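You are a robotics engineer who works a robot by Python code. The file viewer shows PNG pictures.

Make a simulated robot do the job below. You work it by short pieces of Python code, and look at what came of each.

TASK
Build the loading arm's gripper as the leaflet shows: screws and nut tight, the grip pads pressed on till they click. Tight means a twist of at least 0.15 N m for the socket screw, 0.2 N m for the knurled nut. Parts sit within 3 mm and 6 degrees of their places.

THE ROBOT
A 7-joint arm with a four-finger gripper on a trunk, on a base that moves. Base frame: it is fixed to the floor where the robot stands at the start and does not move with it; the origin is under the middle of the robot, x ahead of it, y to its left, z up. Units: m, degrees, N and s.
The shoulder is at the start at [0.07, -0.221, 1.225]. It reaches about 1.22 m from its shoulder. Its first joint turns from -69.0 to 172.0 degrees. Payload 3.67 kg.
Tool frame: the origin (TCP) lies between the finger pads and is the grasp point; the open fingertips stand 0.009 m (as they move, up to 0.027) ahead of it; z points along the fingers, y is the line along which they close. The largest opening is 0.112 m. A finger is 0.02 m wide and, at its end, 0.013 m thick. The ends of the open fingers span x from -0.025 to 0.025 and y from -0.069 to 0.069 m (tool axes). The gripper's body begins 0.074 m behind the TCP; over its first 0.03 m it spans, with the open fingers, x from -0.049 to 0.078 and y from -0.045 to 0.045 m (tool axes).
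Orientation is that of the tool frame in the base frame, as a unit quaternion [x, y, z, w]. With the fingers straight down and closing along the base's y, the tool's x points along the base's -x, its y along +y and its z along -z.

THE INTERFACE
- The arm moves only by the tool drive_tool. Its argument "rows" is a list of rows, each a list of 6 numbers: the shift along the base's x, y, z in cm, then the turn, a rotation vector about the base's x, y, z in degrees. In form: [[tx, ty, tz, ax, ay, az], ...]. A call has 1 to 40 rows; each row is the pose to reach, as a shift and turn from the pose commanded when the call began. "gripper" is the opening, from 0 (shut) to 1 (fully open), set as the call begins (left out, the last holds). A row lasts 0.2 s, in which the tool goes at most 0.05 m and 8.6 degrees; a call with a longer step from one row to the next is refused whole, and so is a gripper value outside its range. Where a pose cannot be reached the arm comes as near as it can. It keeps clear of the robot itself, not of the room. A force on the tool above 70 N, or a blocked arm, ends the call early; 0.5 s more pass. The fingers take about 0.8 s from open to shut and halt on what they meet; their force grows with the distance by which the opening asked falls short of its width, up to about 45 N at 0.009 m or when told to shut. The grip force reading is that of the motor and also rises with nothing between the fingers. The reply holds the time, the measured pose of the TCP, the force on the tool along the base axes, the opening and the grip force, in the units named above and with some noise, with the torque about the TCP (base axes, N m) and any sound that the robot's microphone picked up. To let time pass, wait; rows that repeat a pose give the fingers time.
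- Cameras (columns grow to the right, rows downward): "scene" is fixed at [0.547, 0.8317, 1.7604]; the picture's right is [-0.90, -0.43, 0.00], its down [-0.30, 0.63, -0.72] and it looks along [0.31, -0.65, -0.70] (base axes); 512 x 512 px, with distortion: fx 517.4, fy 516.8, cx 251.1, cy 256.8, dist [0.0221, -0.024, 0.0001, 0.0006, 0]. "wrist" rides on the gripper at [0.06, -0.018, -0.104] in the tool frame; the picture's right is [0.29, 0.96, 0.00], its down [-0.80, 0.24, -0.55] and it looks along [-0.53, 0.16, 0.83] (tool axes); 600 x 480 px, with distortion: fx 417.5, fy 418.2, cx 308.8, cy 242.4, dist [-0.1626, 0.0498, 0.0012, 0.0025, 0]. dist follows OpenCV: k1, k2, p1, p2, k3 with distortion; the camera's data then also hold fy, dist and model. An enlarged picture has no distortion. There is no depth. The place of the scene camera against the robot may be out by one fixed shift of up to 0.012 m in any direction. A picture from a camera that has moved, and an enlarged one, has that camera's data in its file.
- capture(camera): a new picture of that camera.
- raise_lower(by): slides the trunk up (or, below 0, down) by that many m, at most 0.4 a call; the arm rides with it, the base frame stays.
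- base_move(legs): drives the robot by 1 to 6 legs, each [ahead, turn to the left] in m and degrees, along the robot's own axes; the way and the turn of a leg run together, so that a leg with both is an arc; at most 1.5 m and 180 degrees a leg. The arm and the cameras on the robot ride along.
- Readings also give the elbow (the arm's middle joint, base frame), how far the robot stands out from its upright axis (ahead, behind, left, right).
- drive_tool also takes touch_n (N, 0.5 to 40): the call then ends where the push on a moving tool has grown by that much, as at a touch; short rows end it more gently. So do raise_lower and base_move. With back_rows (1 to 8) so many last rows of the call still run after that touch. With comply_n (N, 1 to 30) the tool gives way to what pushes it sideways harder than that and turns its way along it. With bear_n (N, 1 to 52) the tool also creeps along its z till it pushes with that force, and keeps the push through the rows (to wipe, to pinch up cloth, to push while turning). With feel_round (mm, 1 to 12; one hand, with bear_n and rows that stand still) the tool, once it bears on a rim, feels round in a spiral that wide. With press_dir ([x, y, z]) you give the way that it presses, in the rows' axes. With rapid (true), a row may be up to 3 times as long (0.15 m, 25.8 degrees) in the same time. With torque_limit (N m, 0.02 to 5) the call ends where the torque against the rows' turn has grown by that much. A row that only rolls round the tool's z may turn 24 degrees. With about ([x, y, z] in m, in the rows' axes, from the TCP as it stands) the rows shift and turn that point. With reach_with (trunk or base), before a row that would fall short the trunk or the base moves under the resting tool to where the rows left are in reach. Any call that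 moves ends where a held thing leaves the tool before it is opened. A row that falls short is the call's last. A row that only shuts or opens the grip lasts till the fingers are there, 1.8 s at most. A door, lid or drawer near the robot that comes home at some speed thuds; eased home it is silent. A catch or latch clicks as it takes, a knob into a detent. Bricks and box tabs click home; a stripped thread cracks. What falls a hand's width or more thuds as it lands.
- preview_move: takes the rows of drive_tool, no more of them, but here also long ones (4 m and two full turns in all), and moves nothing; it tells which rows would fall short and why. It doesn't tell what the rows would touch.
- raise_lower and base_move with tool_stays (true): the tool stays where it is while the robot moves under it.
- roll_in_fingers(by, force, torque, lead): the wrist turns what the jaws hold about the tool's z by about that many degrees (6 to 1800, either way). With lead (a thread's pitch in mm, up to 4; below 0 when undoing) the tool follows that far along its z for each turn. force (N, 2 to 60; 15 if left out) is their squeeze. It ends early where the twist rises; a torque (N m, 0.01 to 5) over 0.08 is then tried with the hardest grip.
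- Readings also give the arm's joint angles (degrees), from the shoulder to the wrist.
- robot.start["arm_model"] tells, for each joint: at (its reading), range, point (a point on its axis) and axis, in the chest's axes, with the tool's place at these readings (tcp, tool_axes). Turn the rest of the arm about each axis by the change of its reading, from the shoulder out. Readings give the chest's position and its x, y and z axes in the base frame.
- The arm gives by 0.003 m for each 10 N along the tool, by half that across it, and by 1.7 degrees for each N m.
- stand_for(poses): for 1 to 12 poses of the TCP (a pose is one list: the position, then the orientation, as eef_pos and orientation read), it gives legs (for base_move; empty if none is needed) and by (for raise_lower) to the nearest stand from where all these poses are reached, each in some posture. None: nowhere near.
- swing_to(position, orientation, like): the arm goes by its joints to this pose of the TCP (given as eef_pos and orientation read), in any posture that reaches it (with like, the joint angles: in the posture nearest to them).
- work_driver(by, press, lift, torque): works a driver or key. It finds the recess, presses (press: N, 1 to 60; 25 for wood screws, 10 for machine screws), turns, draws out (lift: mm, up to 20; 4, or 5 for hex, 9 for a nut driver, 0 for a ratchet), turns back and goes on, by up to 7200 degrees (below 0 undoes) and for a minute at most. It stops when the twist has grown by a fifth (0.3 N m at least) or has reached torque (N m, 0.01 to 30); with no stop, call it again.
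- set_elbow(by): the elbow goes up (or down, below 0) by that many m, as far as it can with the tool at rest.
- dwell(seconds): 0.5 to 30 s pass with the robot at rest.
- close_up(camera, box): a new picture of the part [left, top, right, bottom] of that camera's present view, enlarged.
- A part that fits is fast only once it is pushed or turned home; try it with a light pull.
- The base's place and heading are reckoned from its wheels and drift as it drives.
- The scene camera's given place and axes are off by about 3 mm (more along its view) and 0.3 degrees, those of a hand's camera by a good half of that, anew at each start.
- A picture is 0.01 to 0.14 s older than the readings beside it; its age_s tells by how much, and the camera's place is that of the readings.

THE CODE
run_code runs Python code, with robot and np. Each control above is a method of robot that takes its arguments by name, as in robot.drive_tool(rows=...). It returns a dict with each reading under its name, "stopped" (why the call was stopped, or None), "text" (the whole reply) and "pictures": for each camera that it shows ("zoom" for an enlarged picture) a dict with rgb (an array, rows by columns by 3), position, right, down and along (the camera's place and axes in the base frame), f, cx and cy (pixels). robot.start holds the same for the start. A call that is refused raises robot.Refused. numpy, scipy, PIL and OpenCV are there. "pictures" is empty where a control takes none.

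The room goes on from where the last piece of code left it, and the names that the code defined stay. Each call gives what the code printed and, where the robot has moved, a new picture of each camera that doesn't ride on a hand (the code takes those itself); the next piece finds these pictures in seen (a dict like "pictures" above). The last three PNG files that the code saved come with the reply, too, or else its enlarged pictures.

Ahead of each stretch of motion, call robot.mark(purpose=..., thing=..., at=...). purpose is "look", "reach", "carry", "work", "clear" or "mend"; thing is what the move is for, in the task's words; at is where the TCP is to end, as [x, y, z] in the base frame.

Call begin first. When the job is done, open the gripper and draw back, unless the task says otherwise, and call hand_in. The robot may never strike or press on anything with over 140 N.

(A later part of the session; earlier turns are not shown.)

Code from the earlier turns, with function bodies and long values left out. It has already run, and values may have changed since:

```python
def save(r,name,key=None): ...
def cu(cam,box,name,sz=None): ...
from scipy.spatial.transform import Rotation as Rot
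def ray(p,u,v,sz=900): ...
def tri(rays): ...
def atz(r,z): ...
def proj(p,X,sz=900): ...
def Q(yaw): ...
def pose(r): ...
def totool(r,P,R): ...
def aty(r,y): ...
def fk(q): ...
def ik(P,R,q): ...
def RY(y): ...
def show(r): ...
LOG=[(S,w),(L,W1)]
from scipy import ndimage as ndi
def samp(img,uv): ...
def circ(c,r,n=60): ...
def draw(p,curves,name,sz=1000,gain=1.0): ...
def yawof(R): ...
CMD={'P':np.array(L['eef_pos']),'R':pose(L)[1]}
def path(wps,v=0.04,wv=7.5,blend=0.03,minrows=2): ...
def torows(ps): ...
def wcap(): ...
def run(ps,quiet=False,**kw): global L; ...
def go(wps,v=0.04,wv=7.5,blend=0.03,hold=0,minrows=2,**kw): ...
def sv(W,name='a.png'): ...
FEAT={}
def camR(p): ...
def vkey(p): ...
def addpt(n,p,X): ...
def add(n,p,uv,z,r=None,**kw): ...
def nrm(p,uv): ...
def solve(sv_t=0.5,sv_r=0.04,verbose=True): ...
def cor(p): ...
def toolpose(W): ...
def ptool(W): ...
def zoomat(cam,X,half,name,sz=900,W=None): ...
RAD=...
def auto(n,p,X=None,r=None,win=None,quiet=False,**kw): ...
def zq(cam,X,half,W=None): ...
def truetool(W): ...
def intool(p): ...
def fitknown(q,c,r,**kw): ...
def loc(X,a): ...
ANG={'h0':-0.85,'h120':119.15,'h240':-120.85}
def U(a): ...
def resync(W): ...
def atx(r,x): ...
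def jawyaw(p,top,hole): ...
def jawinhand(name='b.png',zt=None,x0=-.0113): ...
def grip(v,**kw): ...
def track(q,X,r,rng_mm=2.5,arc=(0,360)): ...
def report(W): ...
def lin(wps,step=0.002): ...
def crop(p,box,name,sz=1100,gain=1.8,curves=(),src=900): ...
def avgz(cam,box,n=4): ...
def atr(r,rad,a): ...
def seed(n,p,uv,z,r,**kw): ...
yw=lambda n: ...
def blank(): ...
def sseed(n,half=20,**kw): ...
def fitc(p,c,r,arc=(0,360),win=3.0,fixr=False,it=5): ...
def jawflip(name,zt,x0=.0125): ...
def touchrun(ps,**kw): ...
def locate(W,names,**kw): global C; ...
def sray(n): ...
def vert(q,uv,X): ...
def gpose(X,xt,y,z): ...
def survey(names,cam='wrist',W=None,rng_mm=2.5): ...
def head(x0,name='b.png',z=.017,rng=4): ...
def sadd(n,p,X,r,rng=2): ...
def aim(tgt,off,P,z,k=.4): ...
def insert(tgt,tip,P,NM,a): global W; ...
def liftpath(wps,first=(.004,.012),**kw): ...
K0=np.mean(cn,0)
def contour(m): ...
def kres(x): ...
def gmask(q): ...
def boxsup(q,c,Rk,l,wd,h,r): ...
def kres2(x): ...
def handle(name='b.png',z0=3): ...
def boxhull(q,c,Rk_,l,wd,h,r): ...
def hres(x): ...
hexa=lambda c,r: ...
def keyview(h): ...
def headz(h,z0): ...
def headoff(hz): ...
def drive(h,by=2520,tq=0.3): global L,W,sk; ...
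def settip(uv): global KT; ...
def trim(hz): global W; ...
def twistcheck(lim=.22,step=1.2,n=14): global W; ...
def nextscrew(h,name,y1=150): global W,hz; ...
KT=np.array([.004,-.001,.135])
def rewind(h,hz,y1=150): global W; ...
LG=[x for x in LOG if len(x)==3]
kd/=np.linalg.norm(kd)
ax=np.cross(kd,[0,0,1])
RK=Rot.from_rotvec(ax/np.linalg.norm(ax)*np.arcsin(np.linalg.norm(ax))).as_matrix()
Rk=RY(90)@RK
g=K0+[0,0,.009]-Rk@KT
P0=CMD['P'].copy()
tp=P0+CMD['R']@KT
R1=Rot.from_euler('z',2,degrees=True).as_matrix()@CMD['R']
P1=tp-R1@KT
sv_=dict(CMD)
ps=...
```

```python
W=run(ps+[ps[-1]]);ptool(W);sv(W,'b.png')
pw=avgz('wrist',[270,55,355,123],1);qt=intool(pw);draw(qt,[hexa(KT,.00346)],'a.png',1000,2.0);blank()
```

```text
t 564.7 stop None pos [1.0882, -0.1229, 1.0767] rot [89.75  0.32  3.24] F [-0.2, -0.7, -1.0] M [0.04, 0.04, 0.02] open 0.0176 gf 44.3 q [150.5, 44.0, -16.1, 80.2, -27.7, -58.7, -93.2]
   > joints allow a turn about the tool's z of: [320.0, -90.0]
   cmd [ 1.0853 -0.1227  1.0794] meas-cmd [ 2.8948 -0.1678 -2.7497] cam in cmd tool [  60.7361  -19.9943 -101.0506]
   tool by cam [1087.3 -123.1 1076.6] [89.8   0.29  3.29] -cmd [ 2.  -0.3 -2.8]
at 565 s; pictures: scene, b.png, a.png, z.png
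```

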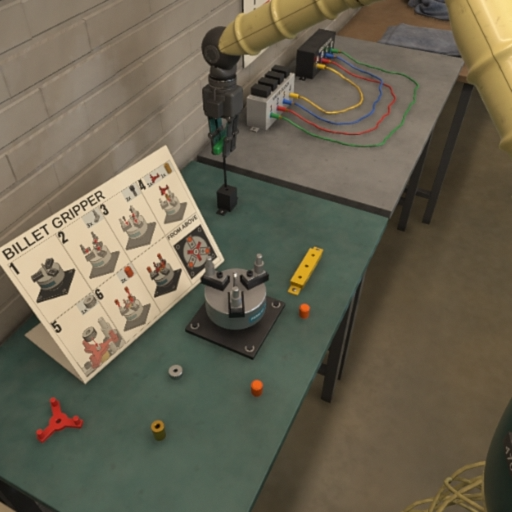

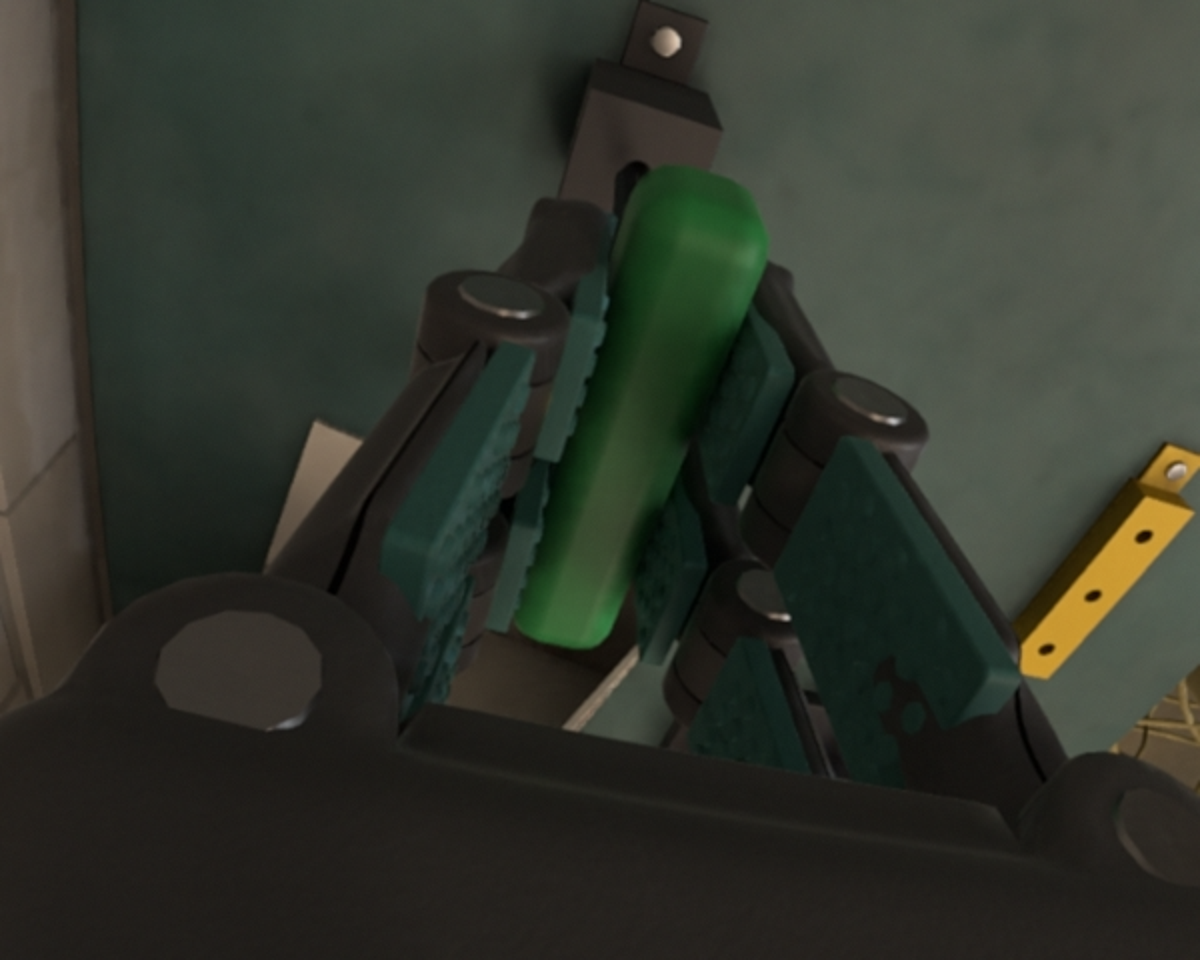

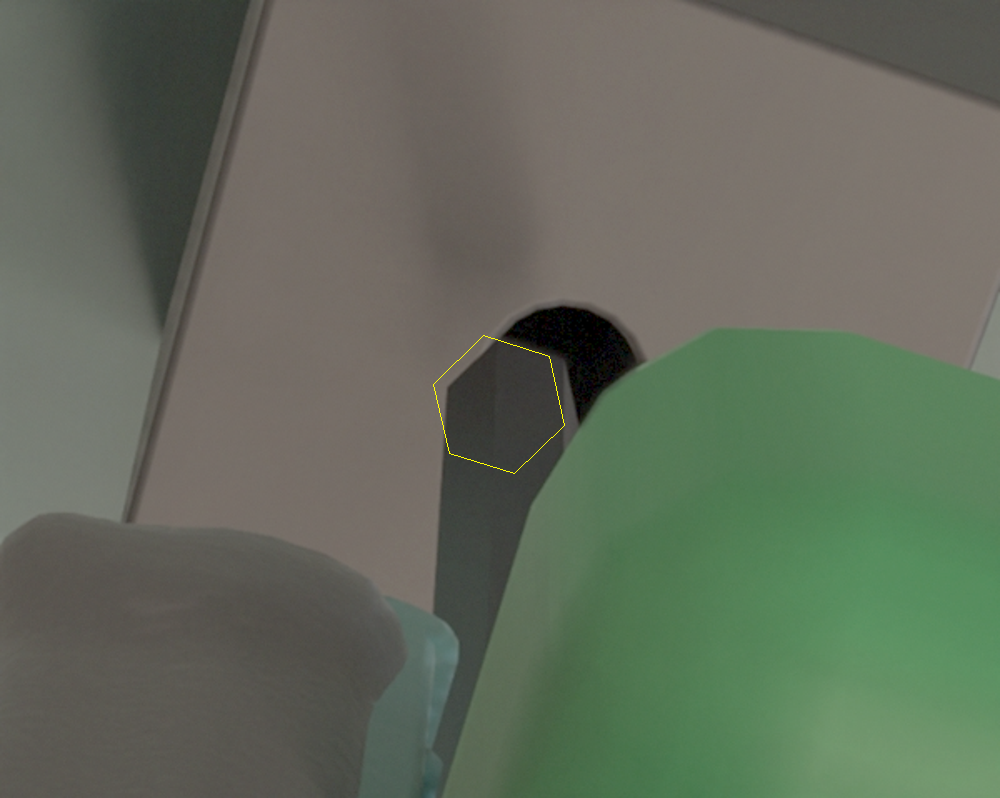

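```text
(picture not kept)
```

```python
KT=atz(ray(qt,496,340,1000),KT[2])-[.003,-.00173,0];print(KT*1000)
def holeoff():
    pw=avgz('wrist',[270,55,355,123],1);q=cor(pw);P,R=truetool(pw)
    X=atz(ray(q,562,380,1000),K0[2])
    c,r,e=track(q,X,.00425,2,arc=(200,310));c,r,e=fitc(q,c,.00425,arc=(200,310),fixr=True,win=5)
    tp=P+R@KT
    draw(q,[circ(c,.00425),[tp],[np.r_[tp[:2],K0[2]]]],'a.png',1000,2)
    print('hole',c*1000,e,'tip',tp*1000,'hole-tip',(c-tp)*1000,'true-cmd',(P-CMD['P'])*1000);return c,P,R
c,P,R=holeoff()
sk=zoomat('scene',K0,18,'c.png',1000);draw(cor(sk),[circ(c,.00425),[P+R@KT]],'c.png',1000,2)
```

```text
[  7.3317  -0.2635 135.    ]
hole [1083.7424 -122.7484  935.247 ] 1.0 tip [1086.84   -122.6351  941.4148] hole-tip [-3.0976 -0.1134 -6.1678] true-cmd [ 1.9767 -0.337  -2.8371]
at 565 s; pictures: a.png, c.png
```

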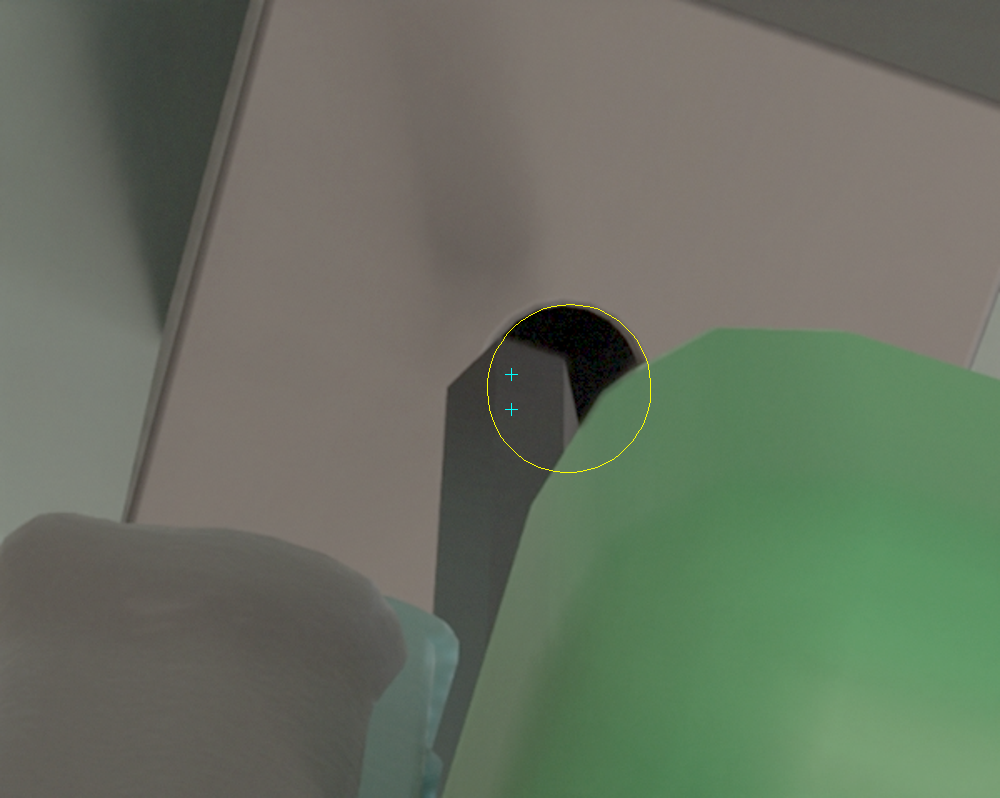

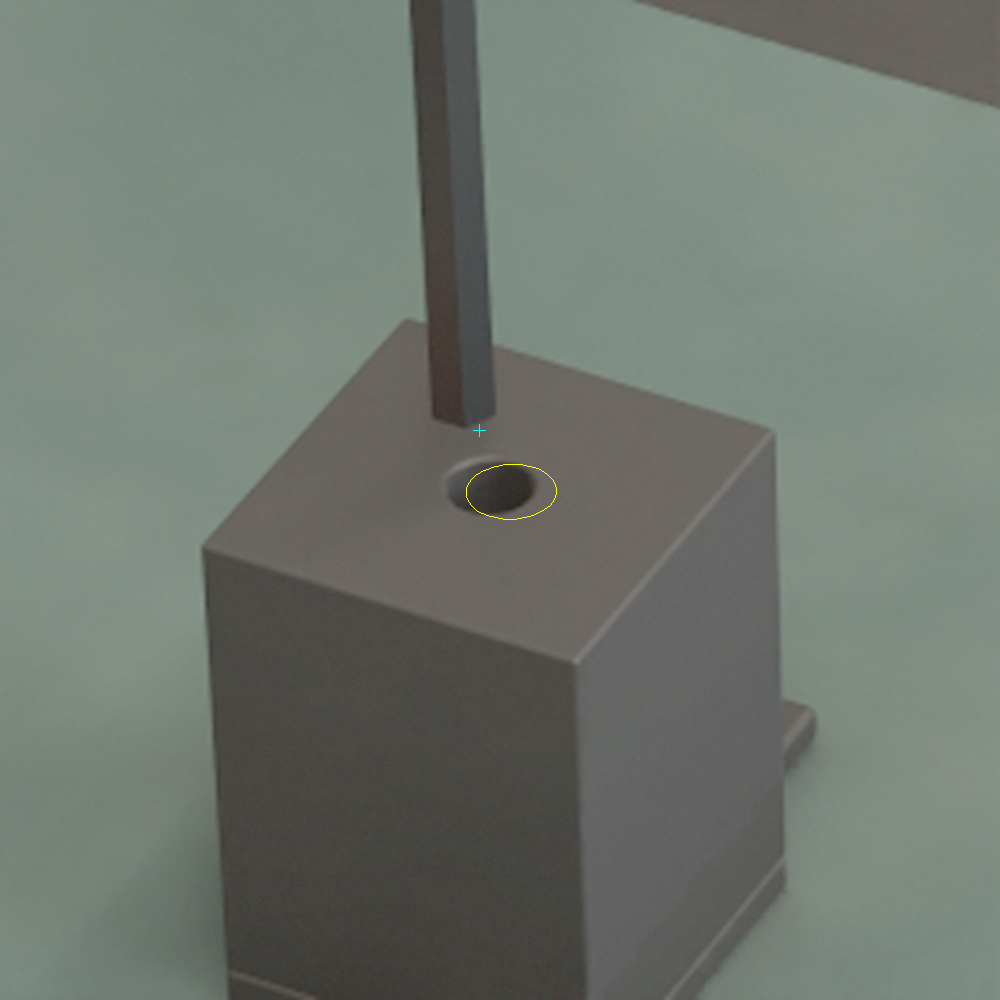

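```python
W=run(lin([(CMD['P']+[-.0014,-.0004,-.0045],None)],.003))
c,P,R=holeoff()
sk=zoomat('scene',K0,18,'c.png',1000);draw(cor(sk),[],'c.png',1000,2)
```

```text
t 566.2 stop None pos [1.0853, -0.1195, 1.0746] rot [89.75  0.32  3.08] F [0.6, 0.4, 0.1] M [-0.05, -0.02, 0.03] open 0.0176 gf 44.8 q [150.7, 44.0, -16.4, 80.8, -27.9, -58.2, -93.1]
   > joints allow a turn about the tool's z of: [320.0, -100.0]
   cmd [ 1.0839 -0.1231  1.0749] meas-cmd [ 1.3948  3.6322 -0.3497] cam in cmd tool [  58.1561  -19.3845 -104.21  ]
hole [1085.1975 -118.7008  935.247 ] 1.0 tip [1084.9837 -121.0126  940.0973] hole-tip [ 0.2138  2.3118 -4.8503] true-cmd [1.3741 1.8846 0.3463]
at 566 s; pictures: scene, a.png, c.png
```

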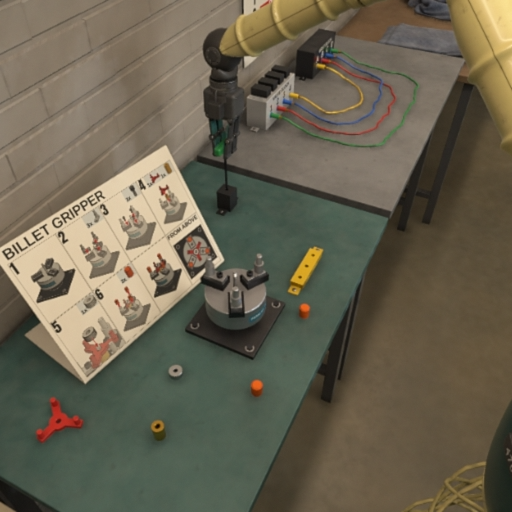

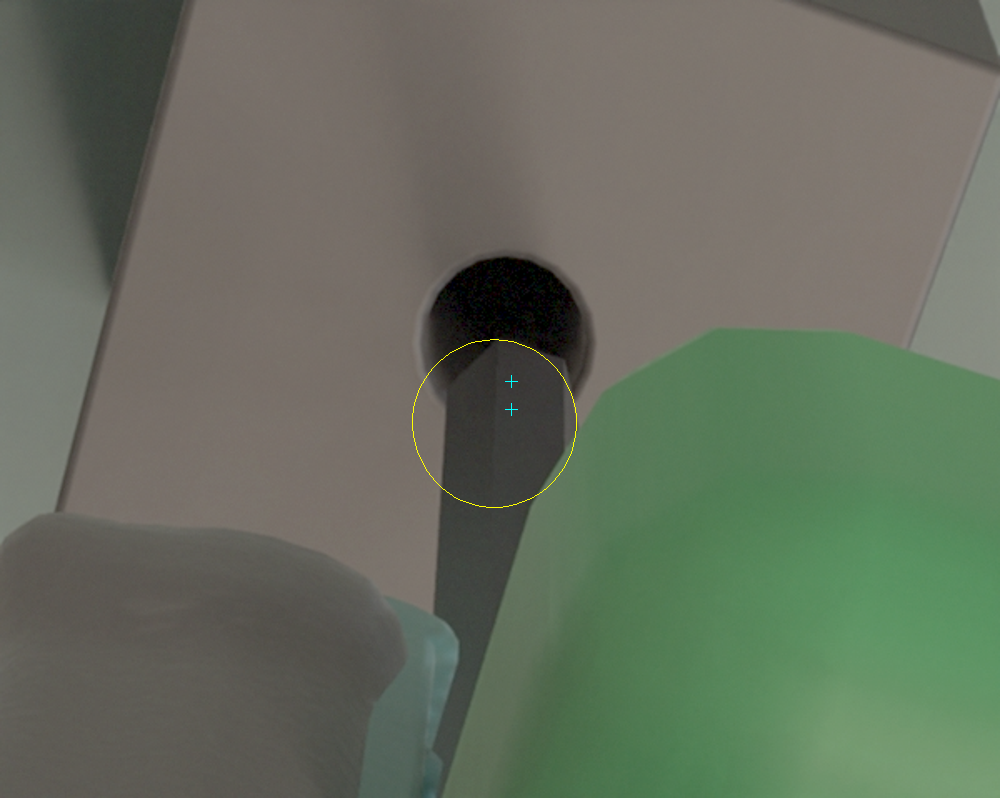

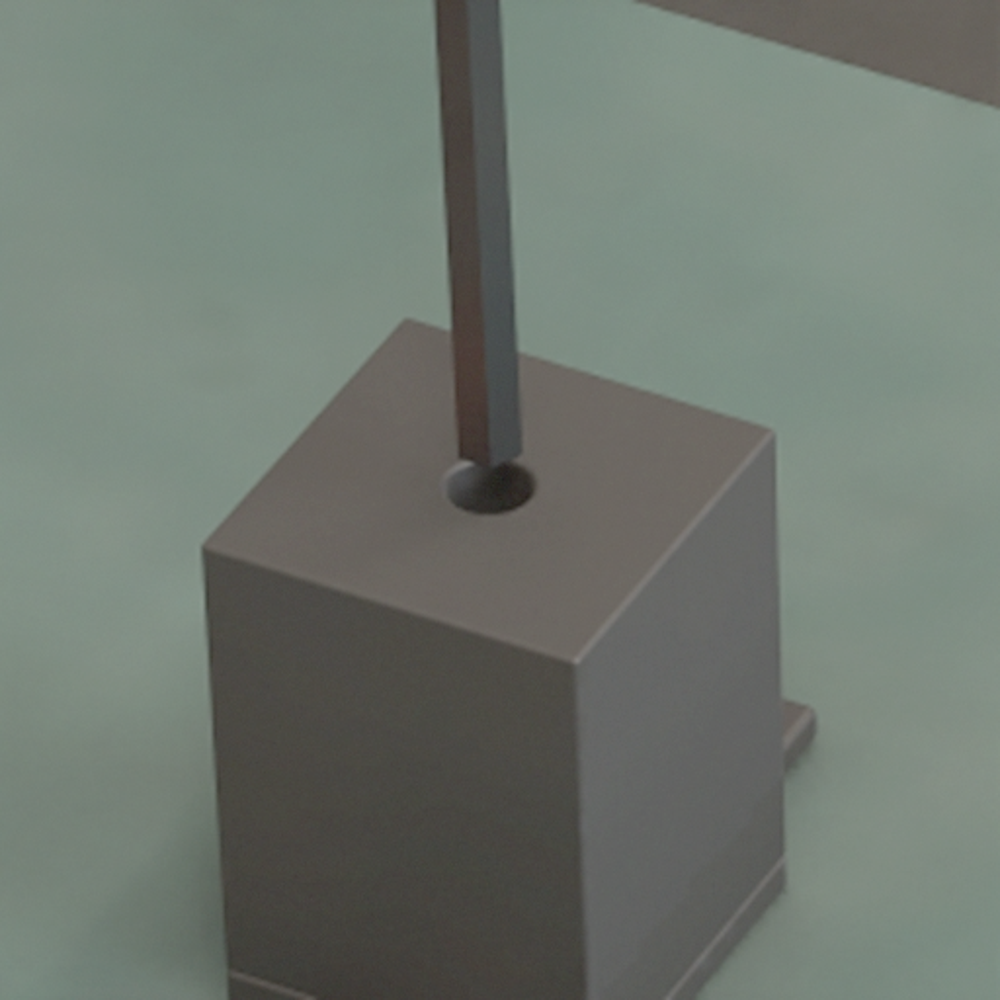

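```python
pw=avgz('wrist',[270,55,355,123],1);q=cor(pw);P,R=truetool(pw);c=atz(ray(q,506,342,1000),K0[2]);tp=P+R@KT
d=(c-tp)+.5*(P-CMD['P']);d[2]=0;print(c,(c-tp)*1000,d*1000)
g=CMD['P']+d
ps=lin([(g-[0,0,.002],None),(g-[0,0,.008],None)],.002)
sv_=dict(CMD);CMD['P']=ps[-1][0];ps+=lin([(np.r_[g[:2],1.0175],None)],.005);CMD.update(sv_)
W=touchrun(ps,touch_n=4);ptool(W)
sk=zoomat('scene',K0+[0,0,.03],40,'c.png',1000);draw(cor(sk),[],'c.png',1000,2);sv(W,'b.png')
```

```text
[ 1.0858 -0.1228  0.9352] [ 0.8533 -1.8133 -4.8503] [ 1.5404 -0.871   0.    ]
t 570.0 stop stopped in row 15: the force on the tool changed by as much as was asked; the commanded pose now lies on the row's line, as far along as the tool got pos [1.086, -0.1226, 1.0175] rot [89.83  0.32  3.24] F [0.9, 0.2, -0.5] M [-0.03, -0.03, -0.02] open 0.0176 gf 44.3 q [146.4, 45.7, -15.3, 81.1, -28.3, -54.0, -93.2]
   > joints allow a turn about the tool's z of: [320.0, -90.0]
   > stopped in row 15: the force on the tool changed by as much as was asked; the commanded pose now lies on the row's line, as far along as the tool got
   cmd [ 1.0854 -0.124   1.0175] meas-cmd [0.5544 1.4032 0.    ] cam in cmd tool [  58.5316  -19.2412 -105.1816]
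   cmd now [ 1.0854 -0.124   1.0182]
   tool by cam [1086.6 -122.5 1018.8] [89.94  0.24  3.25] -cmd [1.2 1.5 0.7]
at 570 s; pictures: scene, c.png, b.png
```

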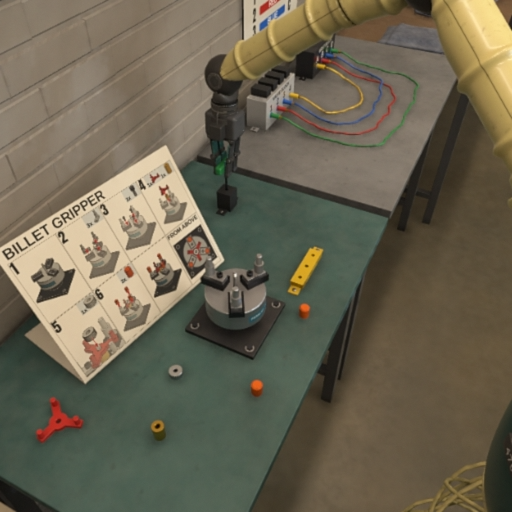

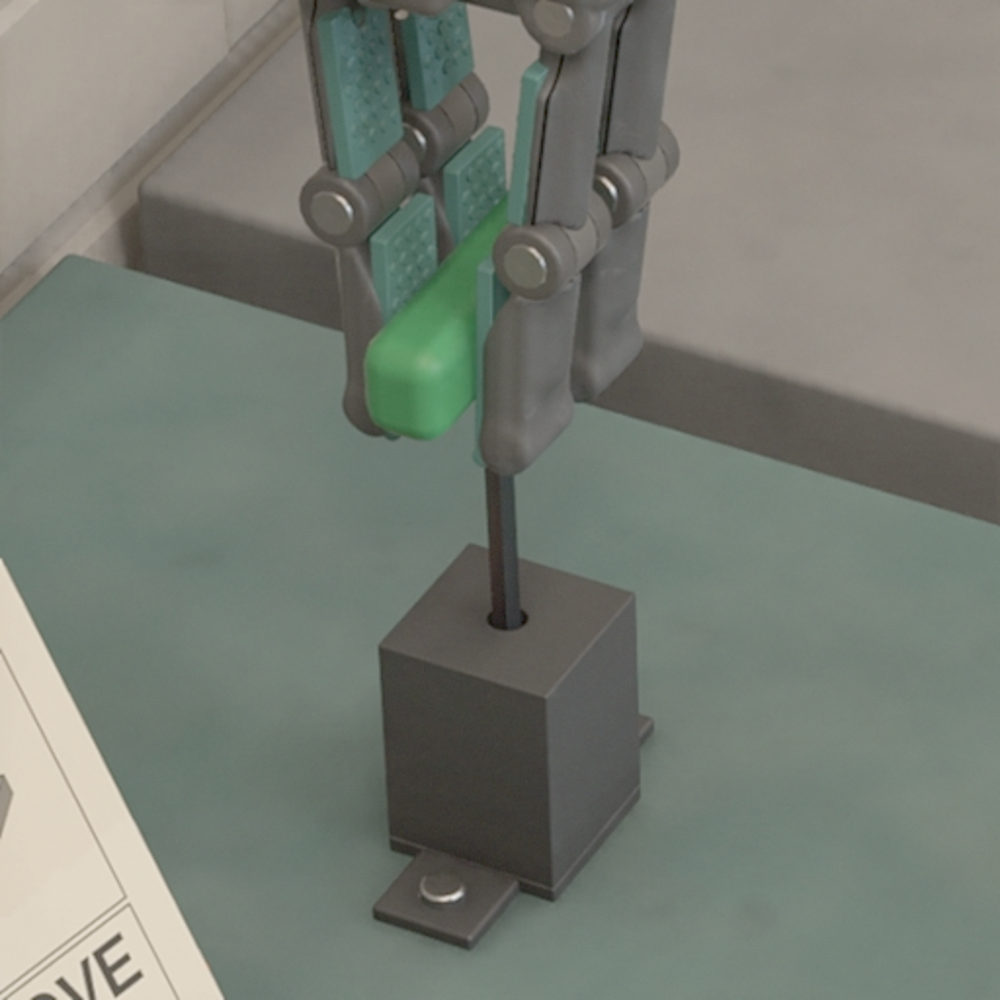

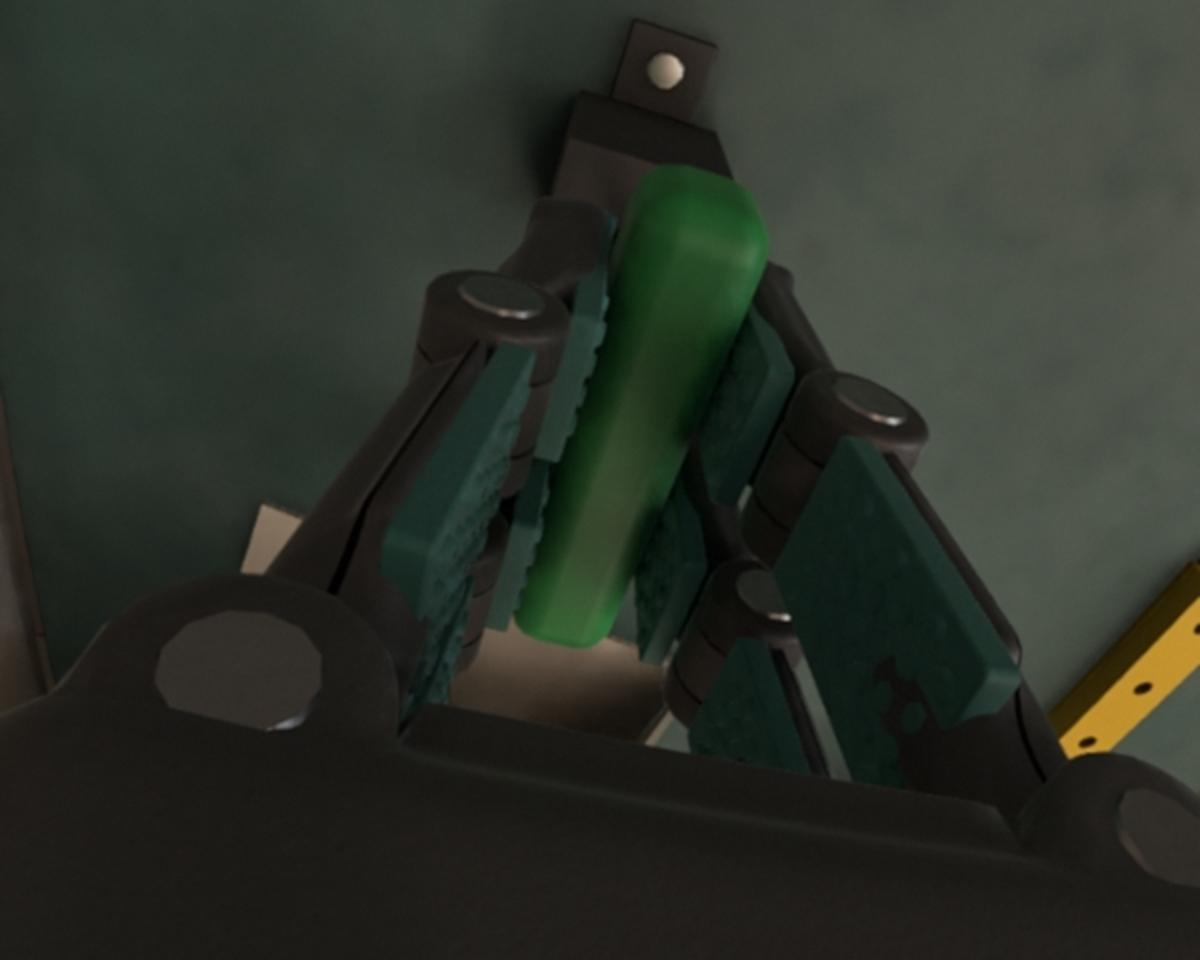

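```python
SC=(FEAT['sp1']+FEAT['sp2']+FEAT['sp3'])/3;print(SC,[ (np.linalg.norm(FEAT[n]-SC)*1000,np.degrees(np.arctan2(*(FEAT[n]-SC)[1::-1]))) for n in('sp1','sp2','sp3')])
ss=zoomat('scene',SC-[0,0,.012],30,'a.png',1000);draw(cor(ss),[],'a.png',1100,1.5)
sn=zoomat('scene',FEAT['nut']-[0,0,.007],12,'b.png',1000);draw(cor(sn),[],'b.png',900,1.5)
sl=zoomat('scene',FEAT['sleeve']-[0,0,.017],15,'c.png',1000);draw(cor(sl),[],'c.png',900,1.5)
```

```text
[1.0705 0.5642 0.9033] [(np.float64(36.01207794077611), np.float64(-40.069051042937595)), (np.float64(35.98695838127553), np.float64(-160.08258973319266)), (np.float64(35.99210884048572), np.float64(79.95882968497253))]
at 570 s; pictures: a.png, b.png, c.png
```

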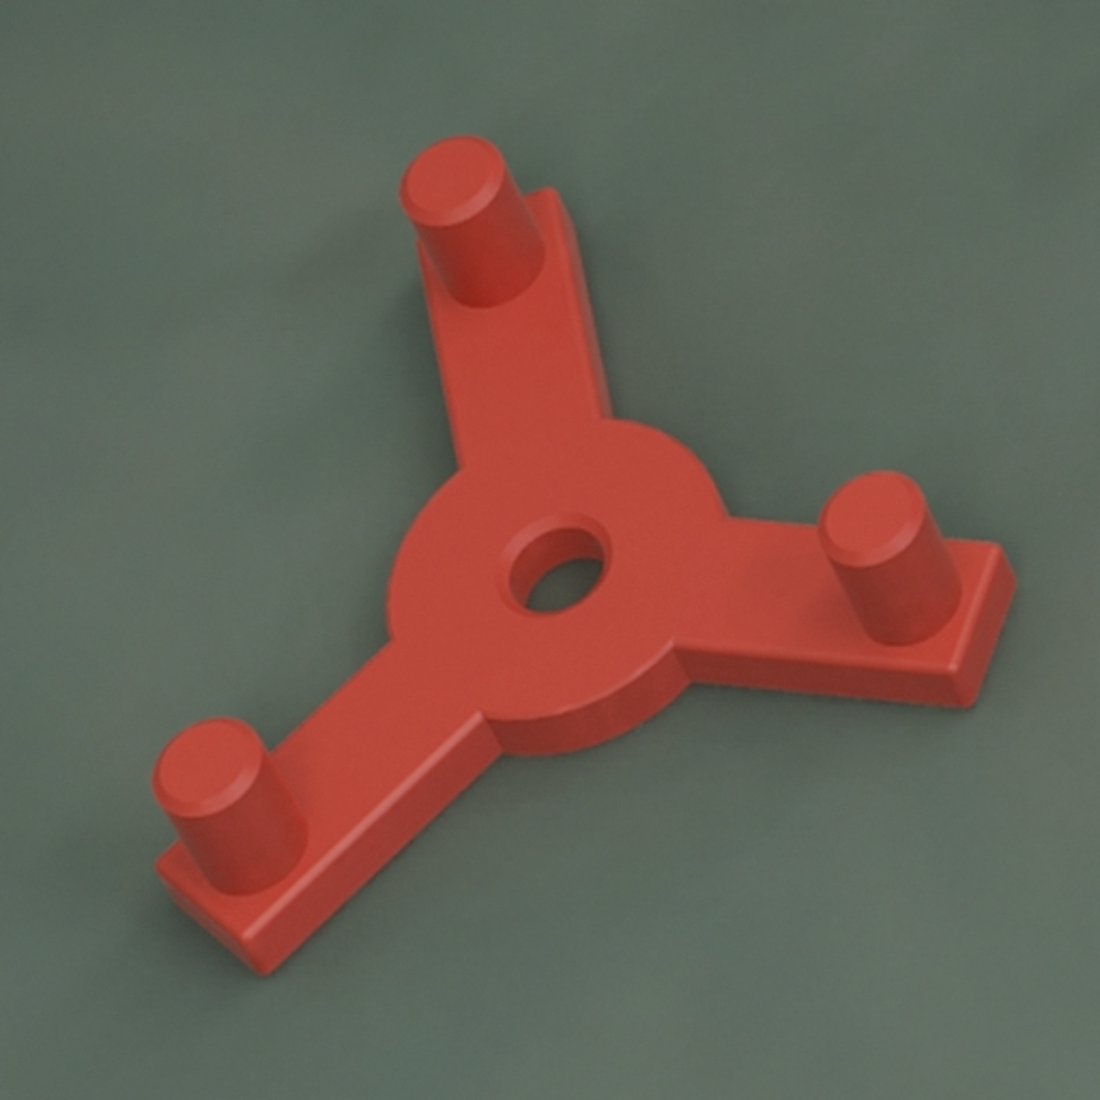

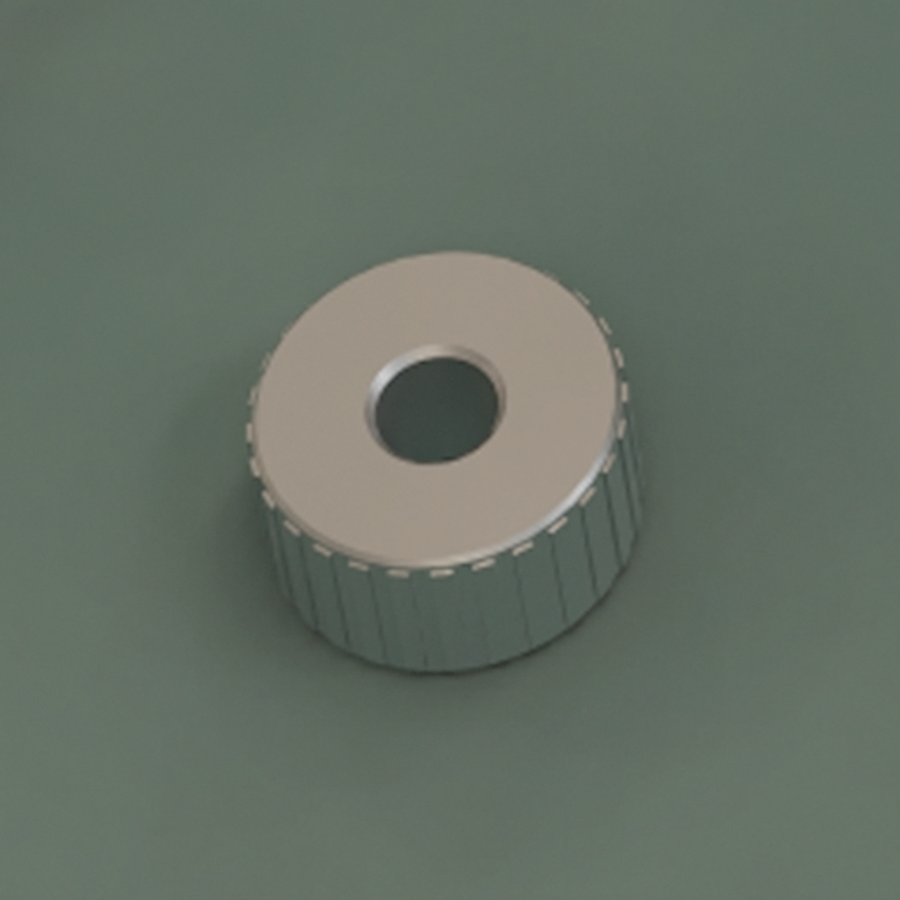

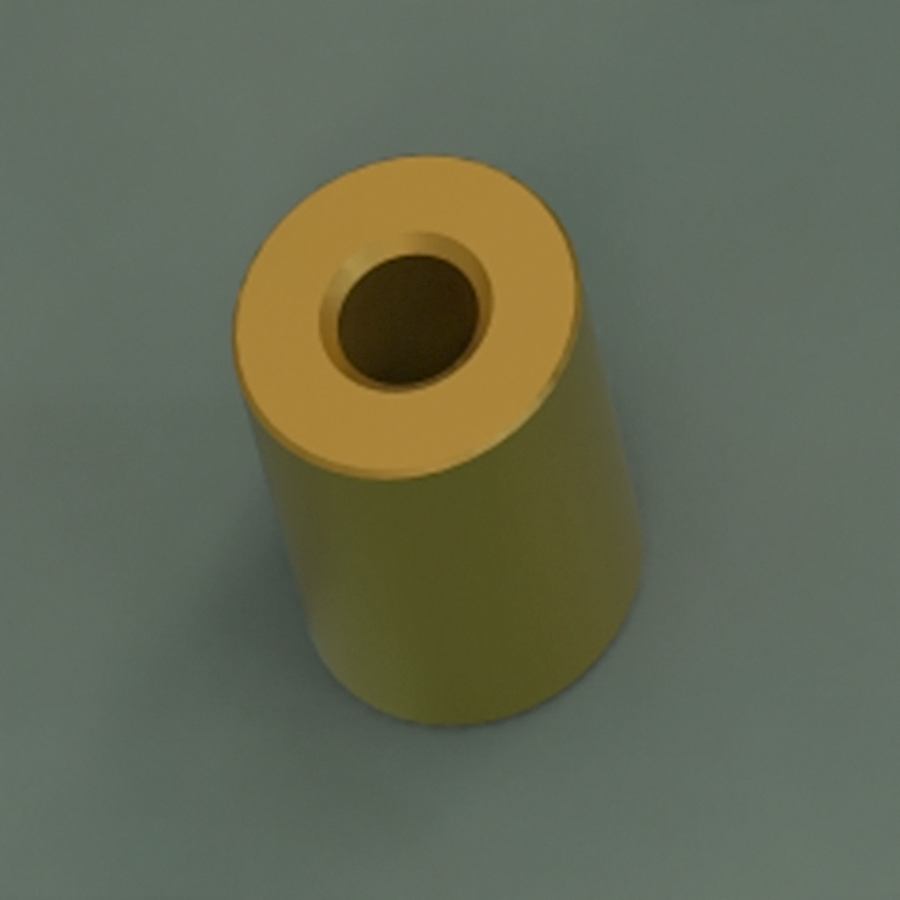

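```python
def edgescore(q,pts,tan):
    img=ndi.gaussian_filter(q['rgb'].astype(float),(0.7,0.7,0))
    out=[]
    for P_ in pts:
        uv=proj(q,P_,None);t=proj(q,P_+1e-5*tan,None)-uv;n=np.c_[t[:,1],-t[:,0]];n/=np.linalg.norm(n,axis=1)[:,None]
        out.append(np.linalg.norm(samp(img,uv+.6*n)-samp(img,uv-.6*n),axis=-1).mean())
    return np.array(out)
def hscan(q,c,r,hs,half=60):
    a0=np.degrees(np.arctan2(*(q['position']-c)[1::-1]));th=np.radians(np.linspace(a0-half,a0+half,40));e=np.c_[np.cos(th),np.sin(th),0*th]
    s=edgescore(q,[c+r*e-[0,0,h] for h in hs],np.c_[-e[:,1],e[:,0],0*th])
    pk=[i for i in range(1,len(s)-1) if s[i]>s[i-1] and s[i]>=s[i+1] and s[i]>.3*s.max()]
    return [(round(hs[i]*1000,1),round(s[i],1)) for i in pk]
q=cor(ss);hs=np.arange(.008,.03,.0001)
pins=[]
for n in('sp1','sp2','sp3'):
    c,r,e=fitc(q,FEAT[n],.005);pins.append(c);print(n,c*1000,r*2000,e,hscan(q,c,.005,hs))
q2=cor(sn);c2,r2,e=fitc(q2,FEAT['nut'],.0125);print('nut',c2*1000,r2*2000,e,hscan(q2,c2,.013,hs))
q3=cor(sl);c3,r3,e=fitc(q3,FEAT['sleeve'],.0107);print('sleeve',c3*1000,r3*2000,e,hscan(q3,c3,r3,hs+.015), 'bore',fitc(q3,c3,.0045)[1]*2000,fitc(q3,c3,.0055)[1]*2000)
SC=np.mean(pins,0)
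def starcurves(c,a0,th=.006,ph=.018,w=.007,ro=.043,rh=.016):
    cs=[circ(c,rh),circ(c,.0054),circ(c-[0,0,th],rh)]
    for k in range(3):
        u,v=U(a0+120*k),U(a0+120*k+90)
        for dz in(0,-th): cs.append(np.array([c+u*r_+v*s_+[0,0,dz] for r_,s_ in((.0144,w),(ro,w),(ro,-w),(.0144,-w))]))
        cs+=[circ(c+.036*u,.005),circ(c+.036*u+[0,0,ph],.005)]
    return cs
draw(q,starcurves(SC-[0,0,.0175],79.95),'a.png',1100,1.5)
draw(q2,[circ(c2,r2),circ(c2-[0,0,.014],.013)],'b.png',700,1.5)
draw(q3,[circ(c3,r3),circ(c3-[0,0,.034],r3)],'c.png',700,1.5)
```

```text
sp1 [1097.9504  540.9974  903.3982] 10.018413200509983 0.04524007861403844 [(np.float64(15.9), np.float64(14.4))]
sp2 [1036.5211  551.928   903.2789] 10.05659311690807 0.04065845586599555 [(np.float64(15.9), np.float64(18.2)), (np.float64(21.1), np.float64(13.8)), (np.float64(28.1), np.float64(12.4))]
sp3 [1076.6446  599.7     903.3499] 10.018396976203222 0.04425597305540731 [(np.float64(15.9), np.float64(16.2)), (np.float64(18.1), np.float64(9.3)), (np.float64(19.8), np.float64(14.7)), (np.float64(26.8), np.float64(13.2))]
nut [933.6037 385.0206 892.9554] 25.229910195734224 0.038678674542334666 [(np.float64(13.7), np.float64(13.1)), (np.float64(14.6), np.float64(8.0))]
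sleeve [893.5128 505.3618 912.9847] 21.214633035082084 0.033820343524701355 [(np.float64(34.4), np.float64(7.0)), (np.float64(35.0), np.float64(7.6))] bore 8.892702879856557 10.948770977310371
at 570 s; pictures: a.png, b.png, c.png
```

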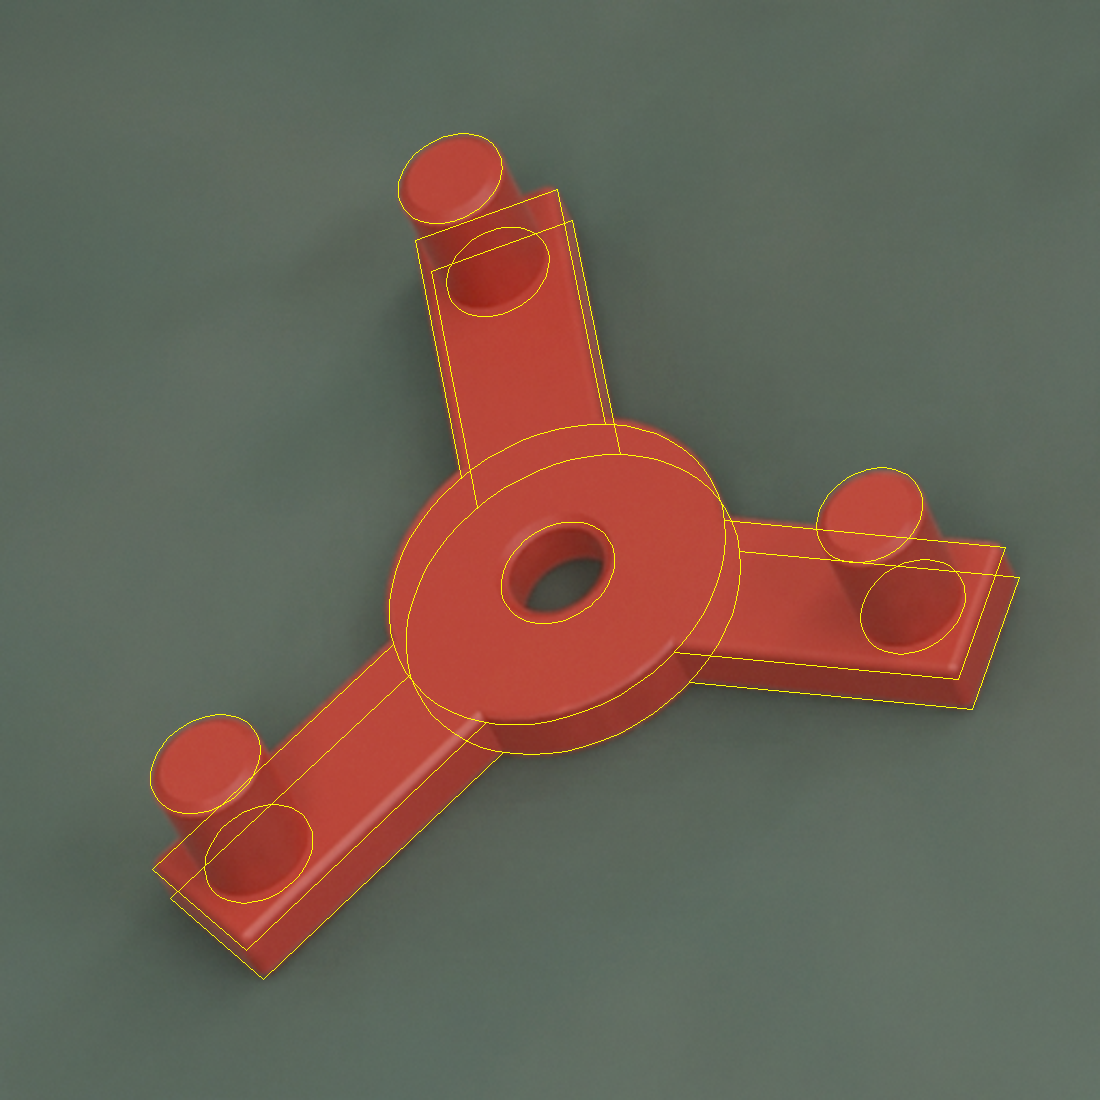

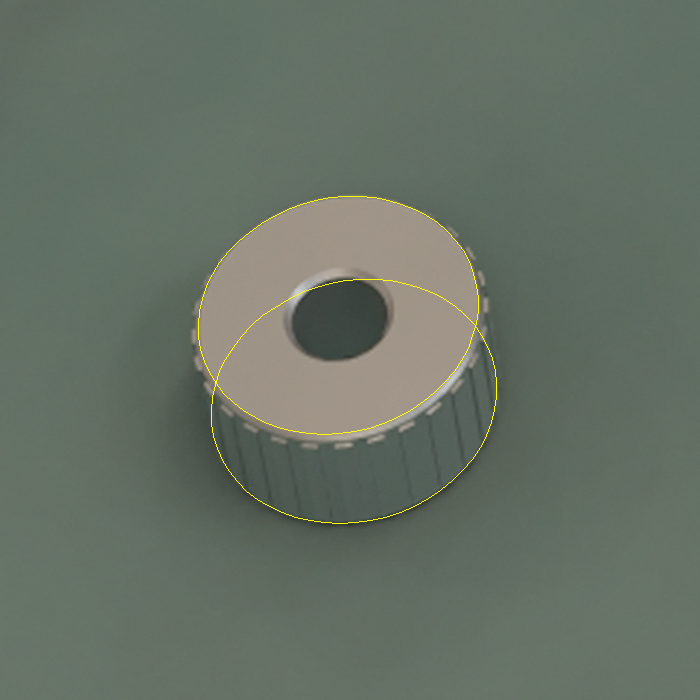

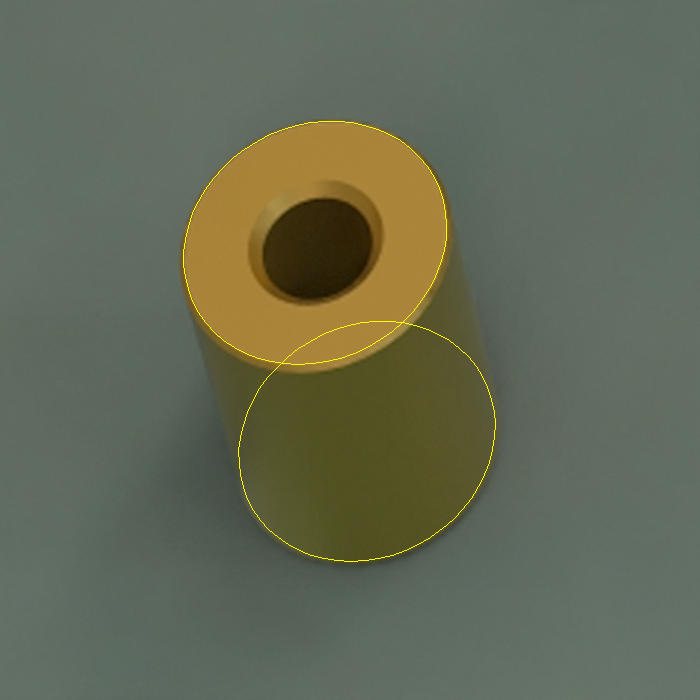

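```python
robot.mark(purpose='clear',thing='T-handle hex key',at=list(CMD['P']+[0,0,.06]))
W=grip(.33)
ys=ANG['h0'] if isinstance(ANG,dict) else -0.85
XS=.0165
g=gpose(FEAT['sleeve'],XS,ys,.958)
robot.mark(purpose='reach',thing='brass sleeve',at=[g[0],g[1],.929])
P0=CMD['P'].copy()
ps=liftpath([(P0+[0,0,.085],90),([.95,.0,1.115],62),([.90,.30,1.11],18),(g+[0,-.01,.06],ys),(g,ys)],first=(.006,.02),v=.045,blend=.03)
for P,R in ps: print((P*1000).round(0),round(yawof(R)),end='; ')
print(robot.preview_move(rows=torows(ps))['text'][:300])
```

```text
t 570.6 stop None pos [1.0857, -0.1237, 1.0185] rot [89.83  0.32  3.24] F [-0.3, 0.2, 0.2] M [0.02, 0.04, 0.0] open 0.0376 gf 0.0 q [146.4, 45.8, -15.3, 81.2, -28.3, -53.9, -93.2]
   > mean force: [-0.25, -0.05, 0.42]
   > joints allow a turn about the tool's z of: [320.0, -90.0]
   cmd [ 1.0854 -0.124   1.0182] meas-cmd [0.2544 0.3032 0.3266] cam in cmd tool [  58.7526  -17.4478 -103.0118]
[1085. -124. 1024.] 90; [1085. -124. 1038.] 90; [1085. -124. 1057.] 90; [1081. -120. 1094.] 89; [1052.  -93. 1106.] 83; [1020.  -64. 1109.] 76; [ 987.  -34. 1112.] 70; [ 957.   -3. 1114.] 63; [ 944.   38. 1114.] 56; [ 936.   81. 1114.] 50; [ 929.  124. 1113.] 44; [ 922.  167. 1112.] 37; [ 915.  210. 1111.] 31; [ 908.  253. 1111.] 25; [ 902.  296. 1108.] 19; [ 902.  337. 1093.] 14; [ 904.  377. 1074.] 11; [ 906.  416. 1055.] 7; [ 908.  455. 1037.] 3; [ 910.  491. 1013.] 0; [910. 502. 977.] -1; [910. 505. 958.] -1; every row is in reach
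at 571 s; pictures: scene
```

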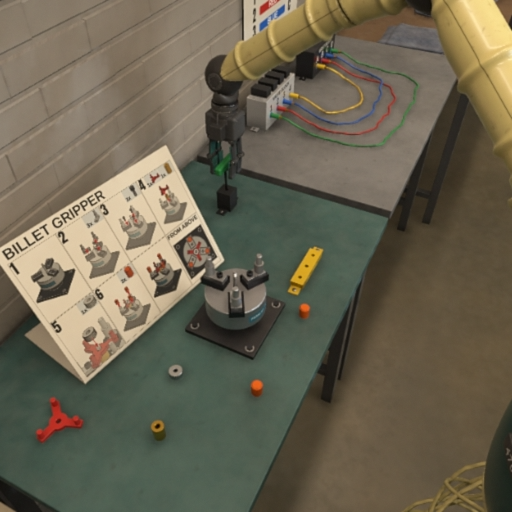

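```python
W=run(ps+[ps[-1]]);sv(W,'b.png')
P,R=locate(W,['sleeve','nut'],rng_mm=4)
print('sleeve in tool',R.T@(FEAT['sleeve']-P)*1000)
pw=zoomat('wrist',FEAT['sleeve'],90,'a.png',W=W);draw(cor(pw),[circ(FEAT['sleeve'],.0107)],'a.png',900,1.3);blank()
```

```text
t 576.5 stop None pos [0.911, 0.5082, 0.9577] rot [-0.69 -0.11 -0.  ] F [0.8, -0.7, -0.3] M [0.01, 0.03, 0.0] open 0.0376 gf 0.0 q [137.2, -13.1, 2.6, 105.3, 14.7, -31.6, 19.2]
   > joints allow a turn about the tool's z of: [10.0, -250.0]
   cmd [0.9101 0.5052 0.958 ] meas-cmd [ 0.9051  3.013  -0.3   ] cam in cmd tool [  59.7823  -14.7755 -104.8   ]
   sleeve [ 0.73 -0.04] d 21.42 e 0.019 
   nut [ 1.18 -0.91] d 25.41 e 0.028 
scene [ 8.8371 -1.812  -8.5905 -0.1905 -0.0532  0.0282] mount(tool) [-0.2831 -0.9106 -1.18  ] [ 0.046  -0.0018 -0.0371] pads [ 0.1902  0.0353  0.0806 -0.0914] rms 0.02753157105586578 0.13383882995350088
true tool [910.17 508.66 957.98] [-0.59 -0.12 -0.01] -cmd [ 0.08  3.47 -0.02]
sleeve in tool [16.612  -3.5031 44.8287]
at 577 s; pictures: scene, b.png, a.png, z.png
```

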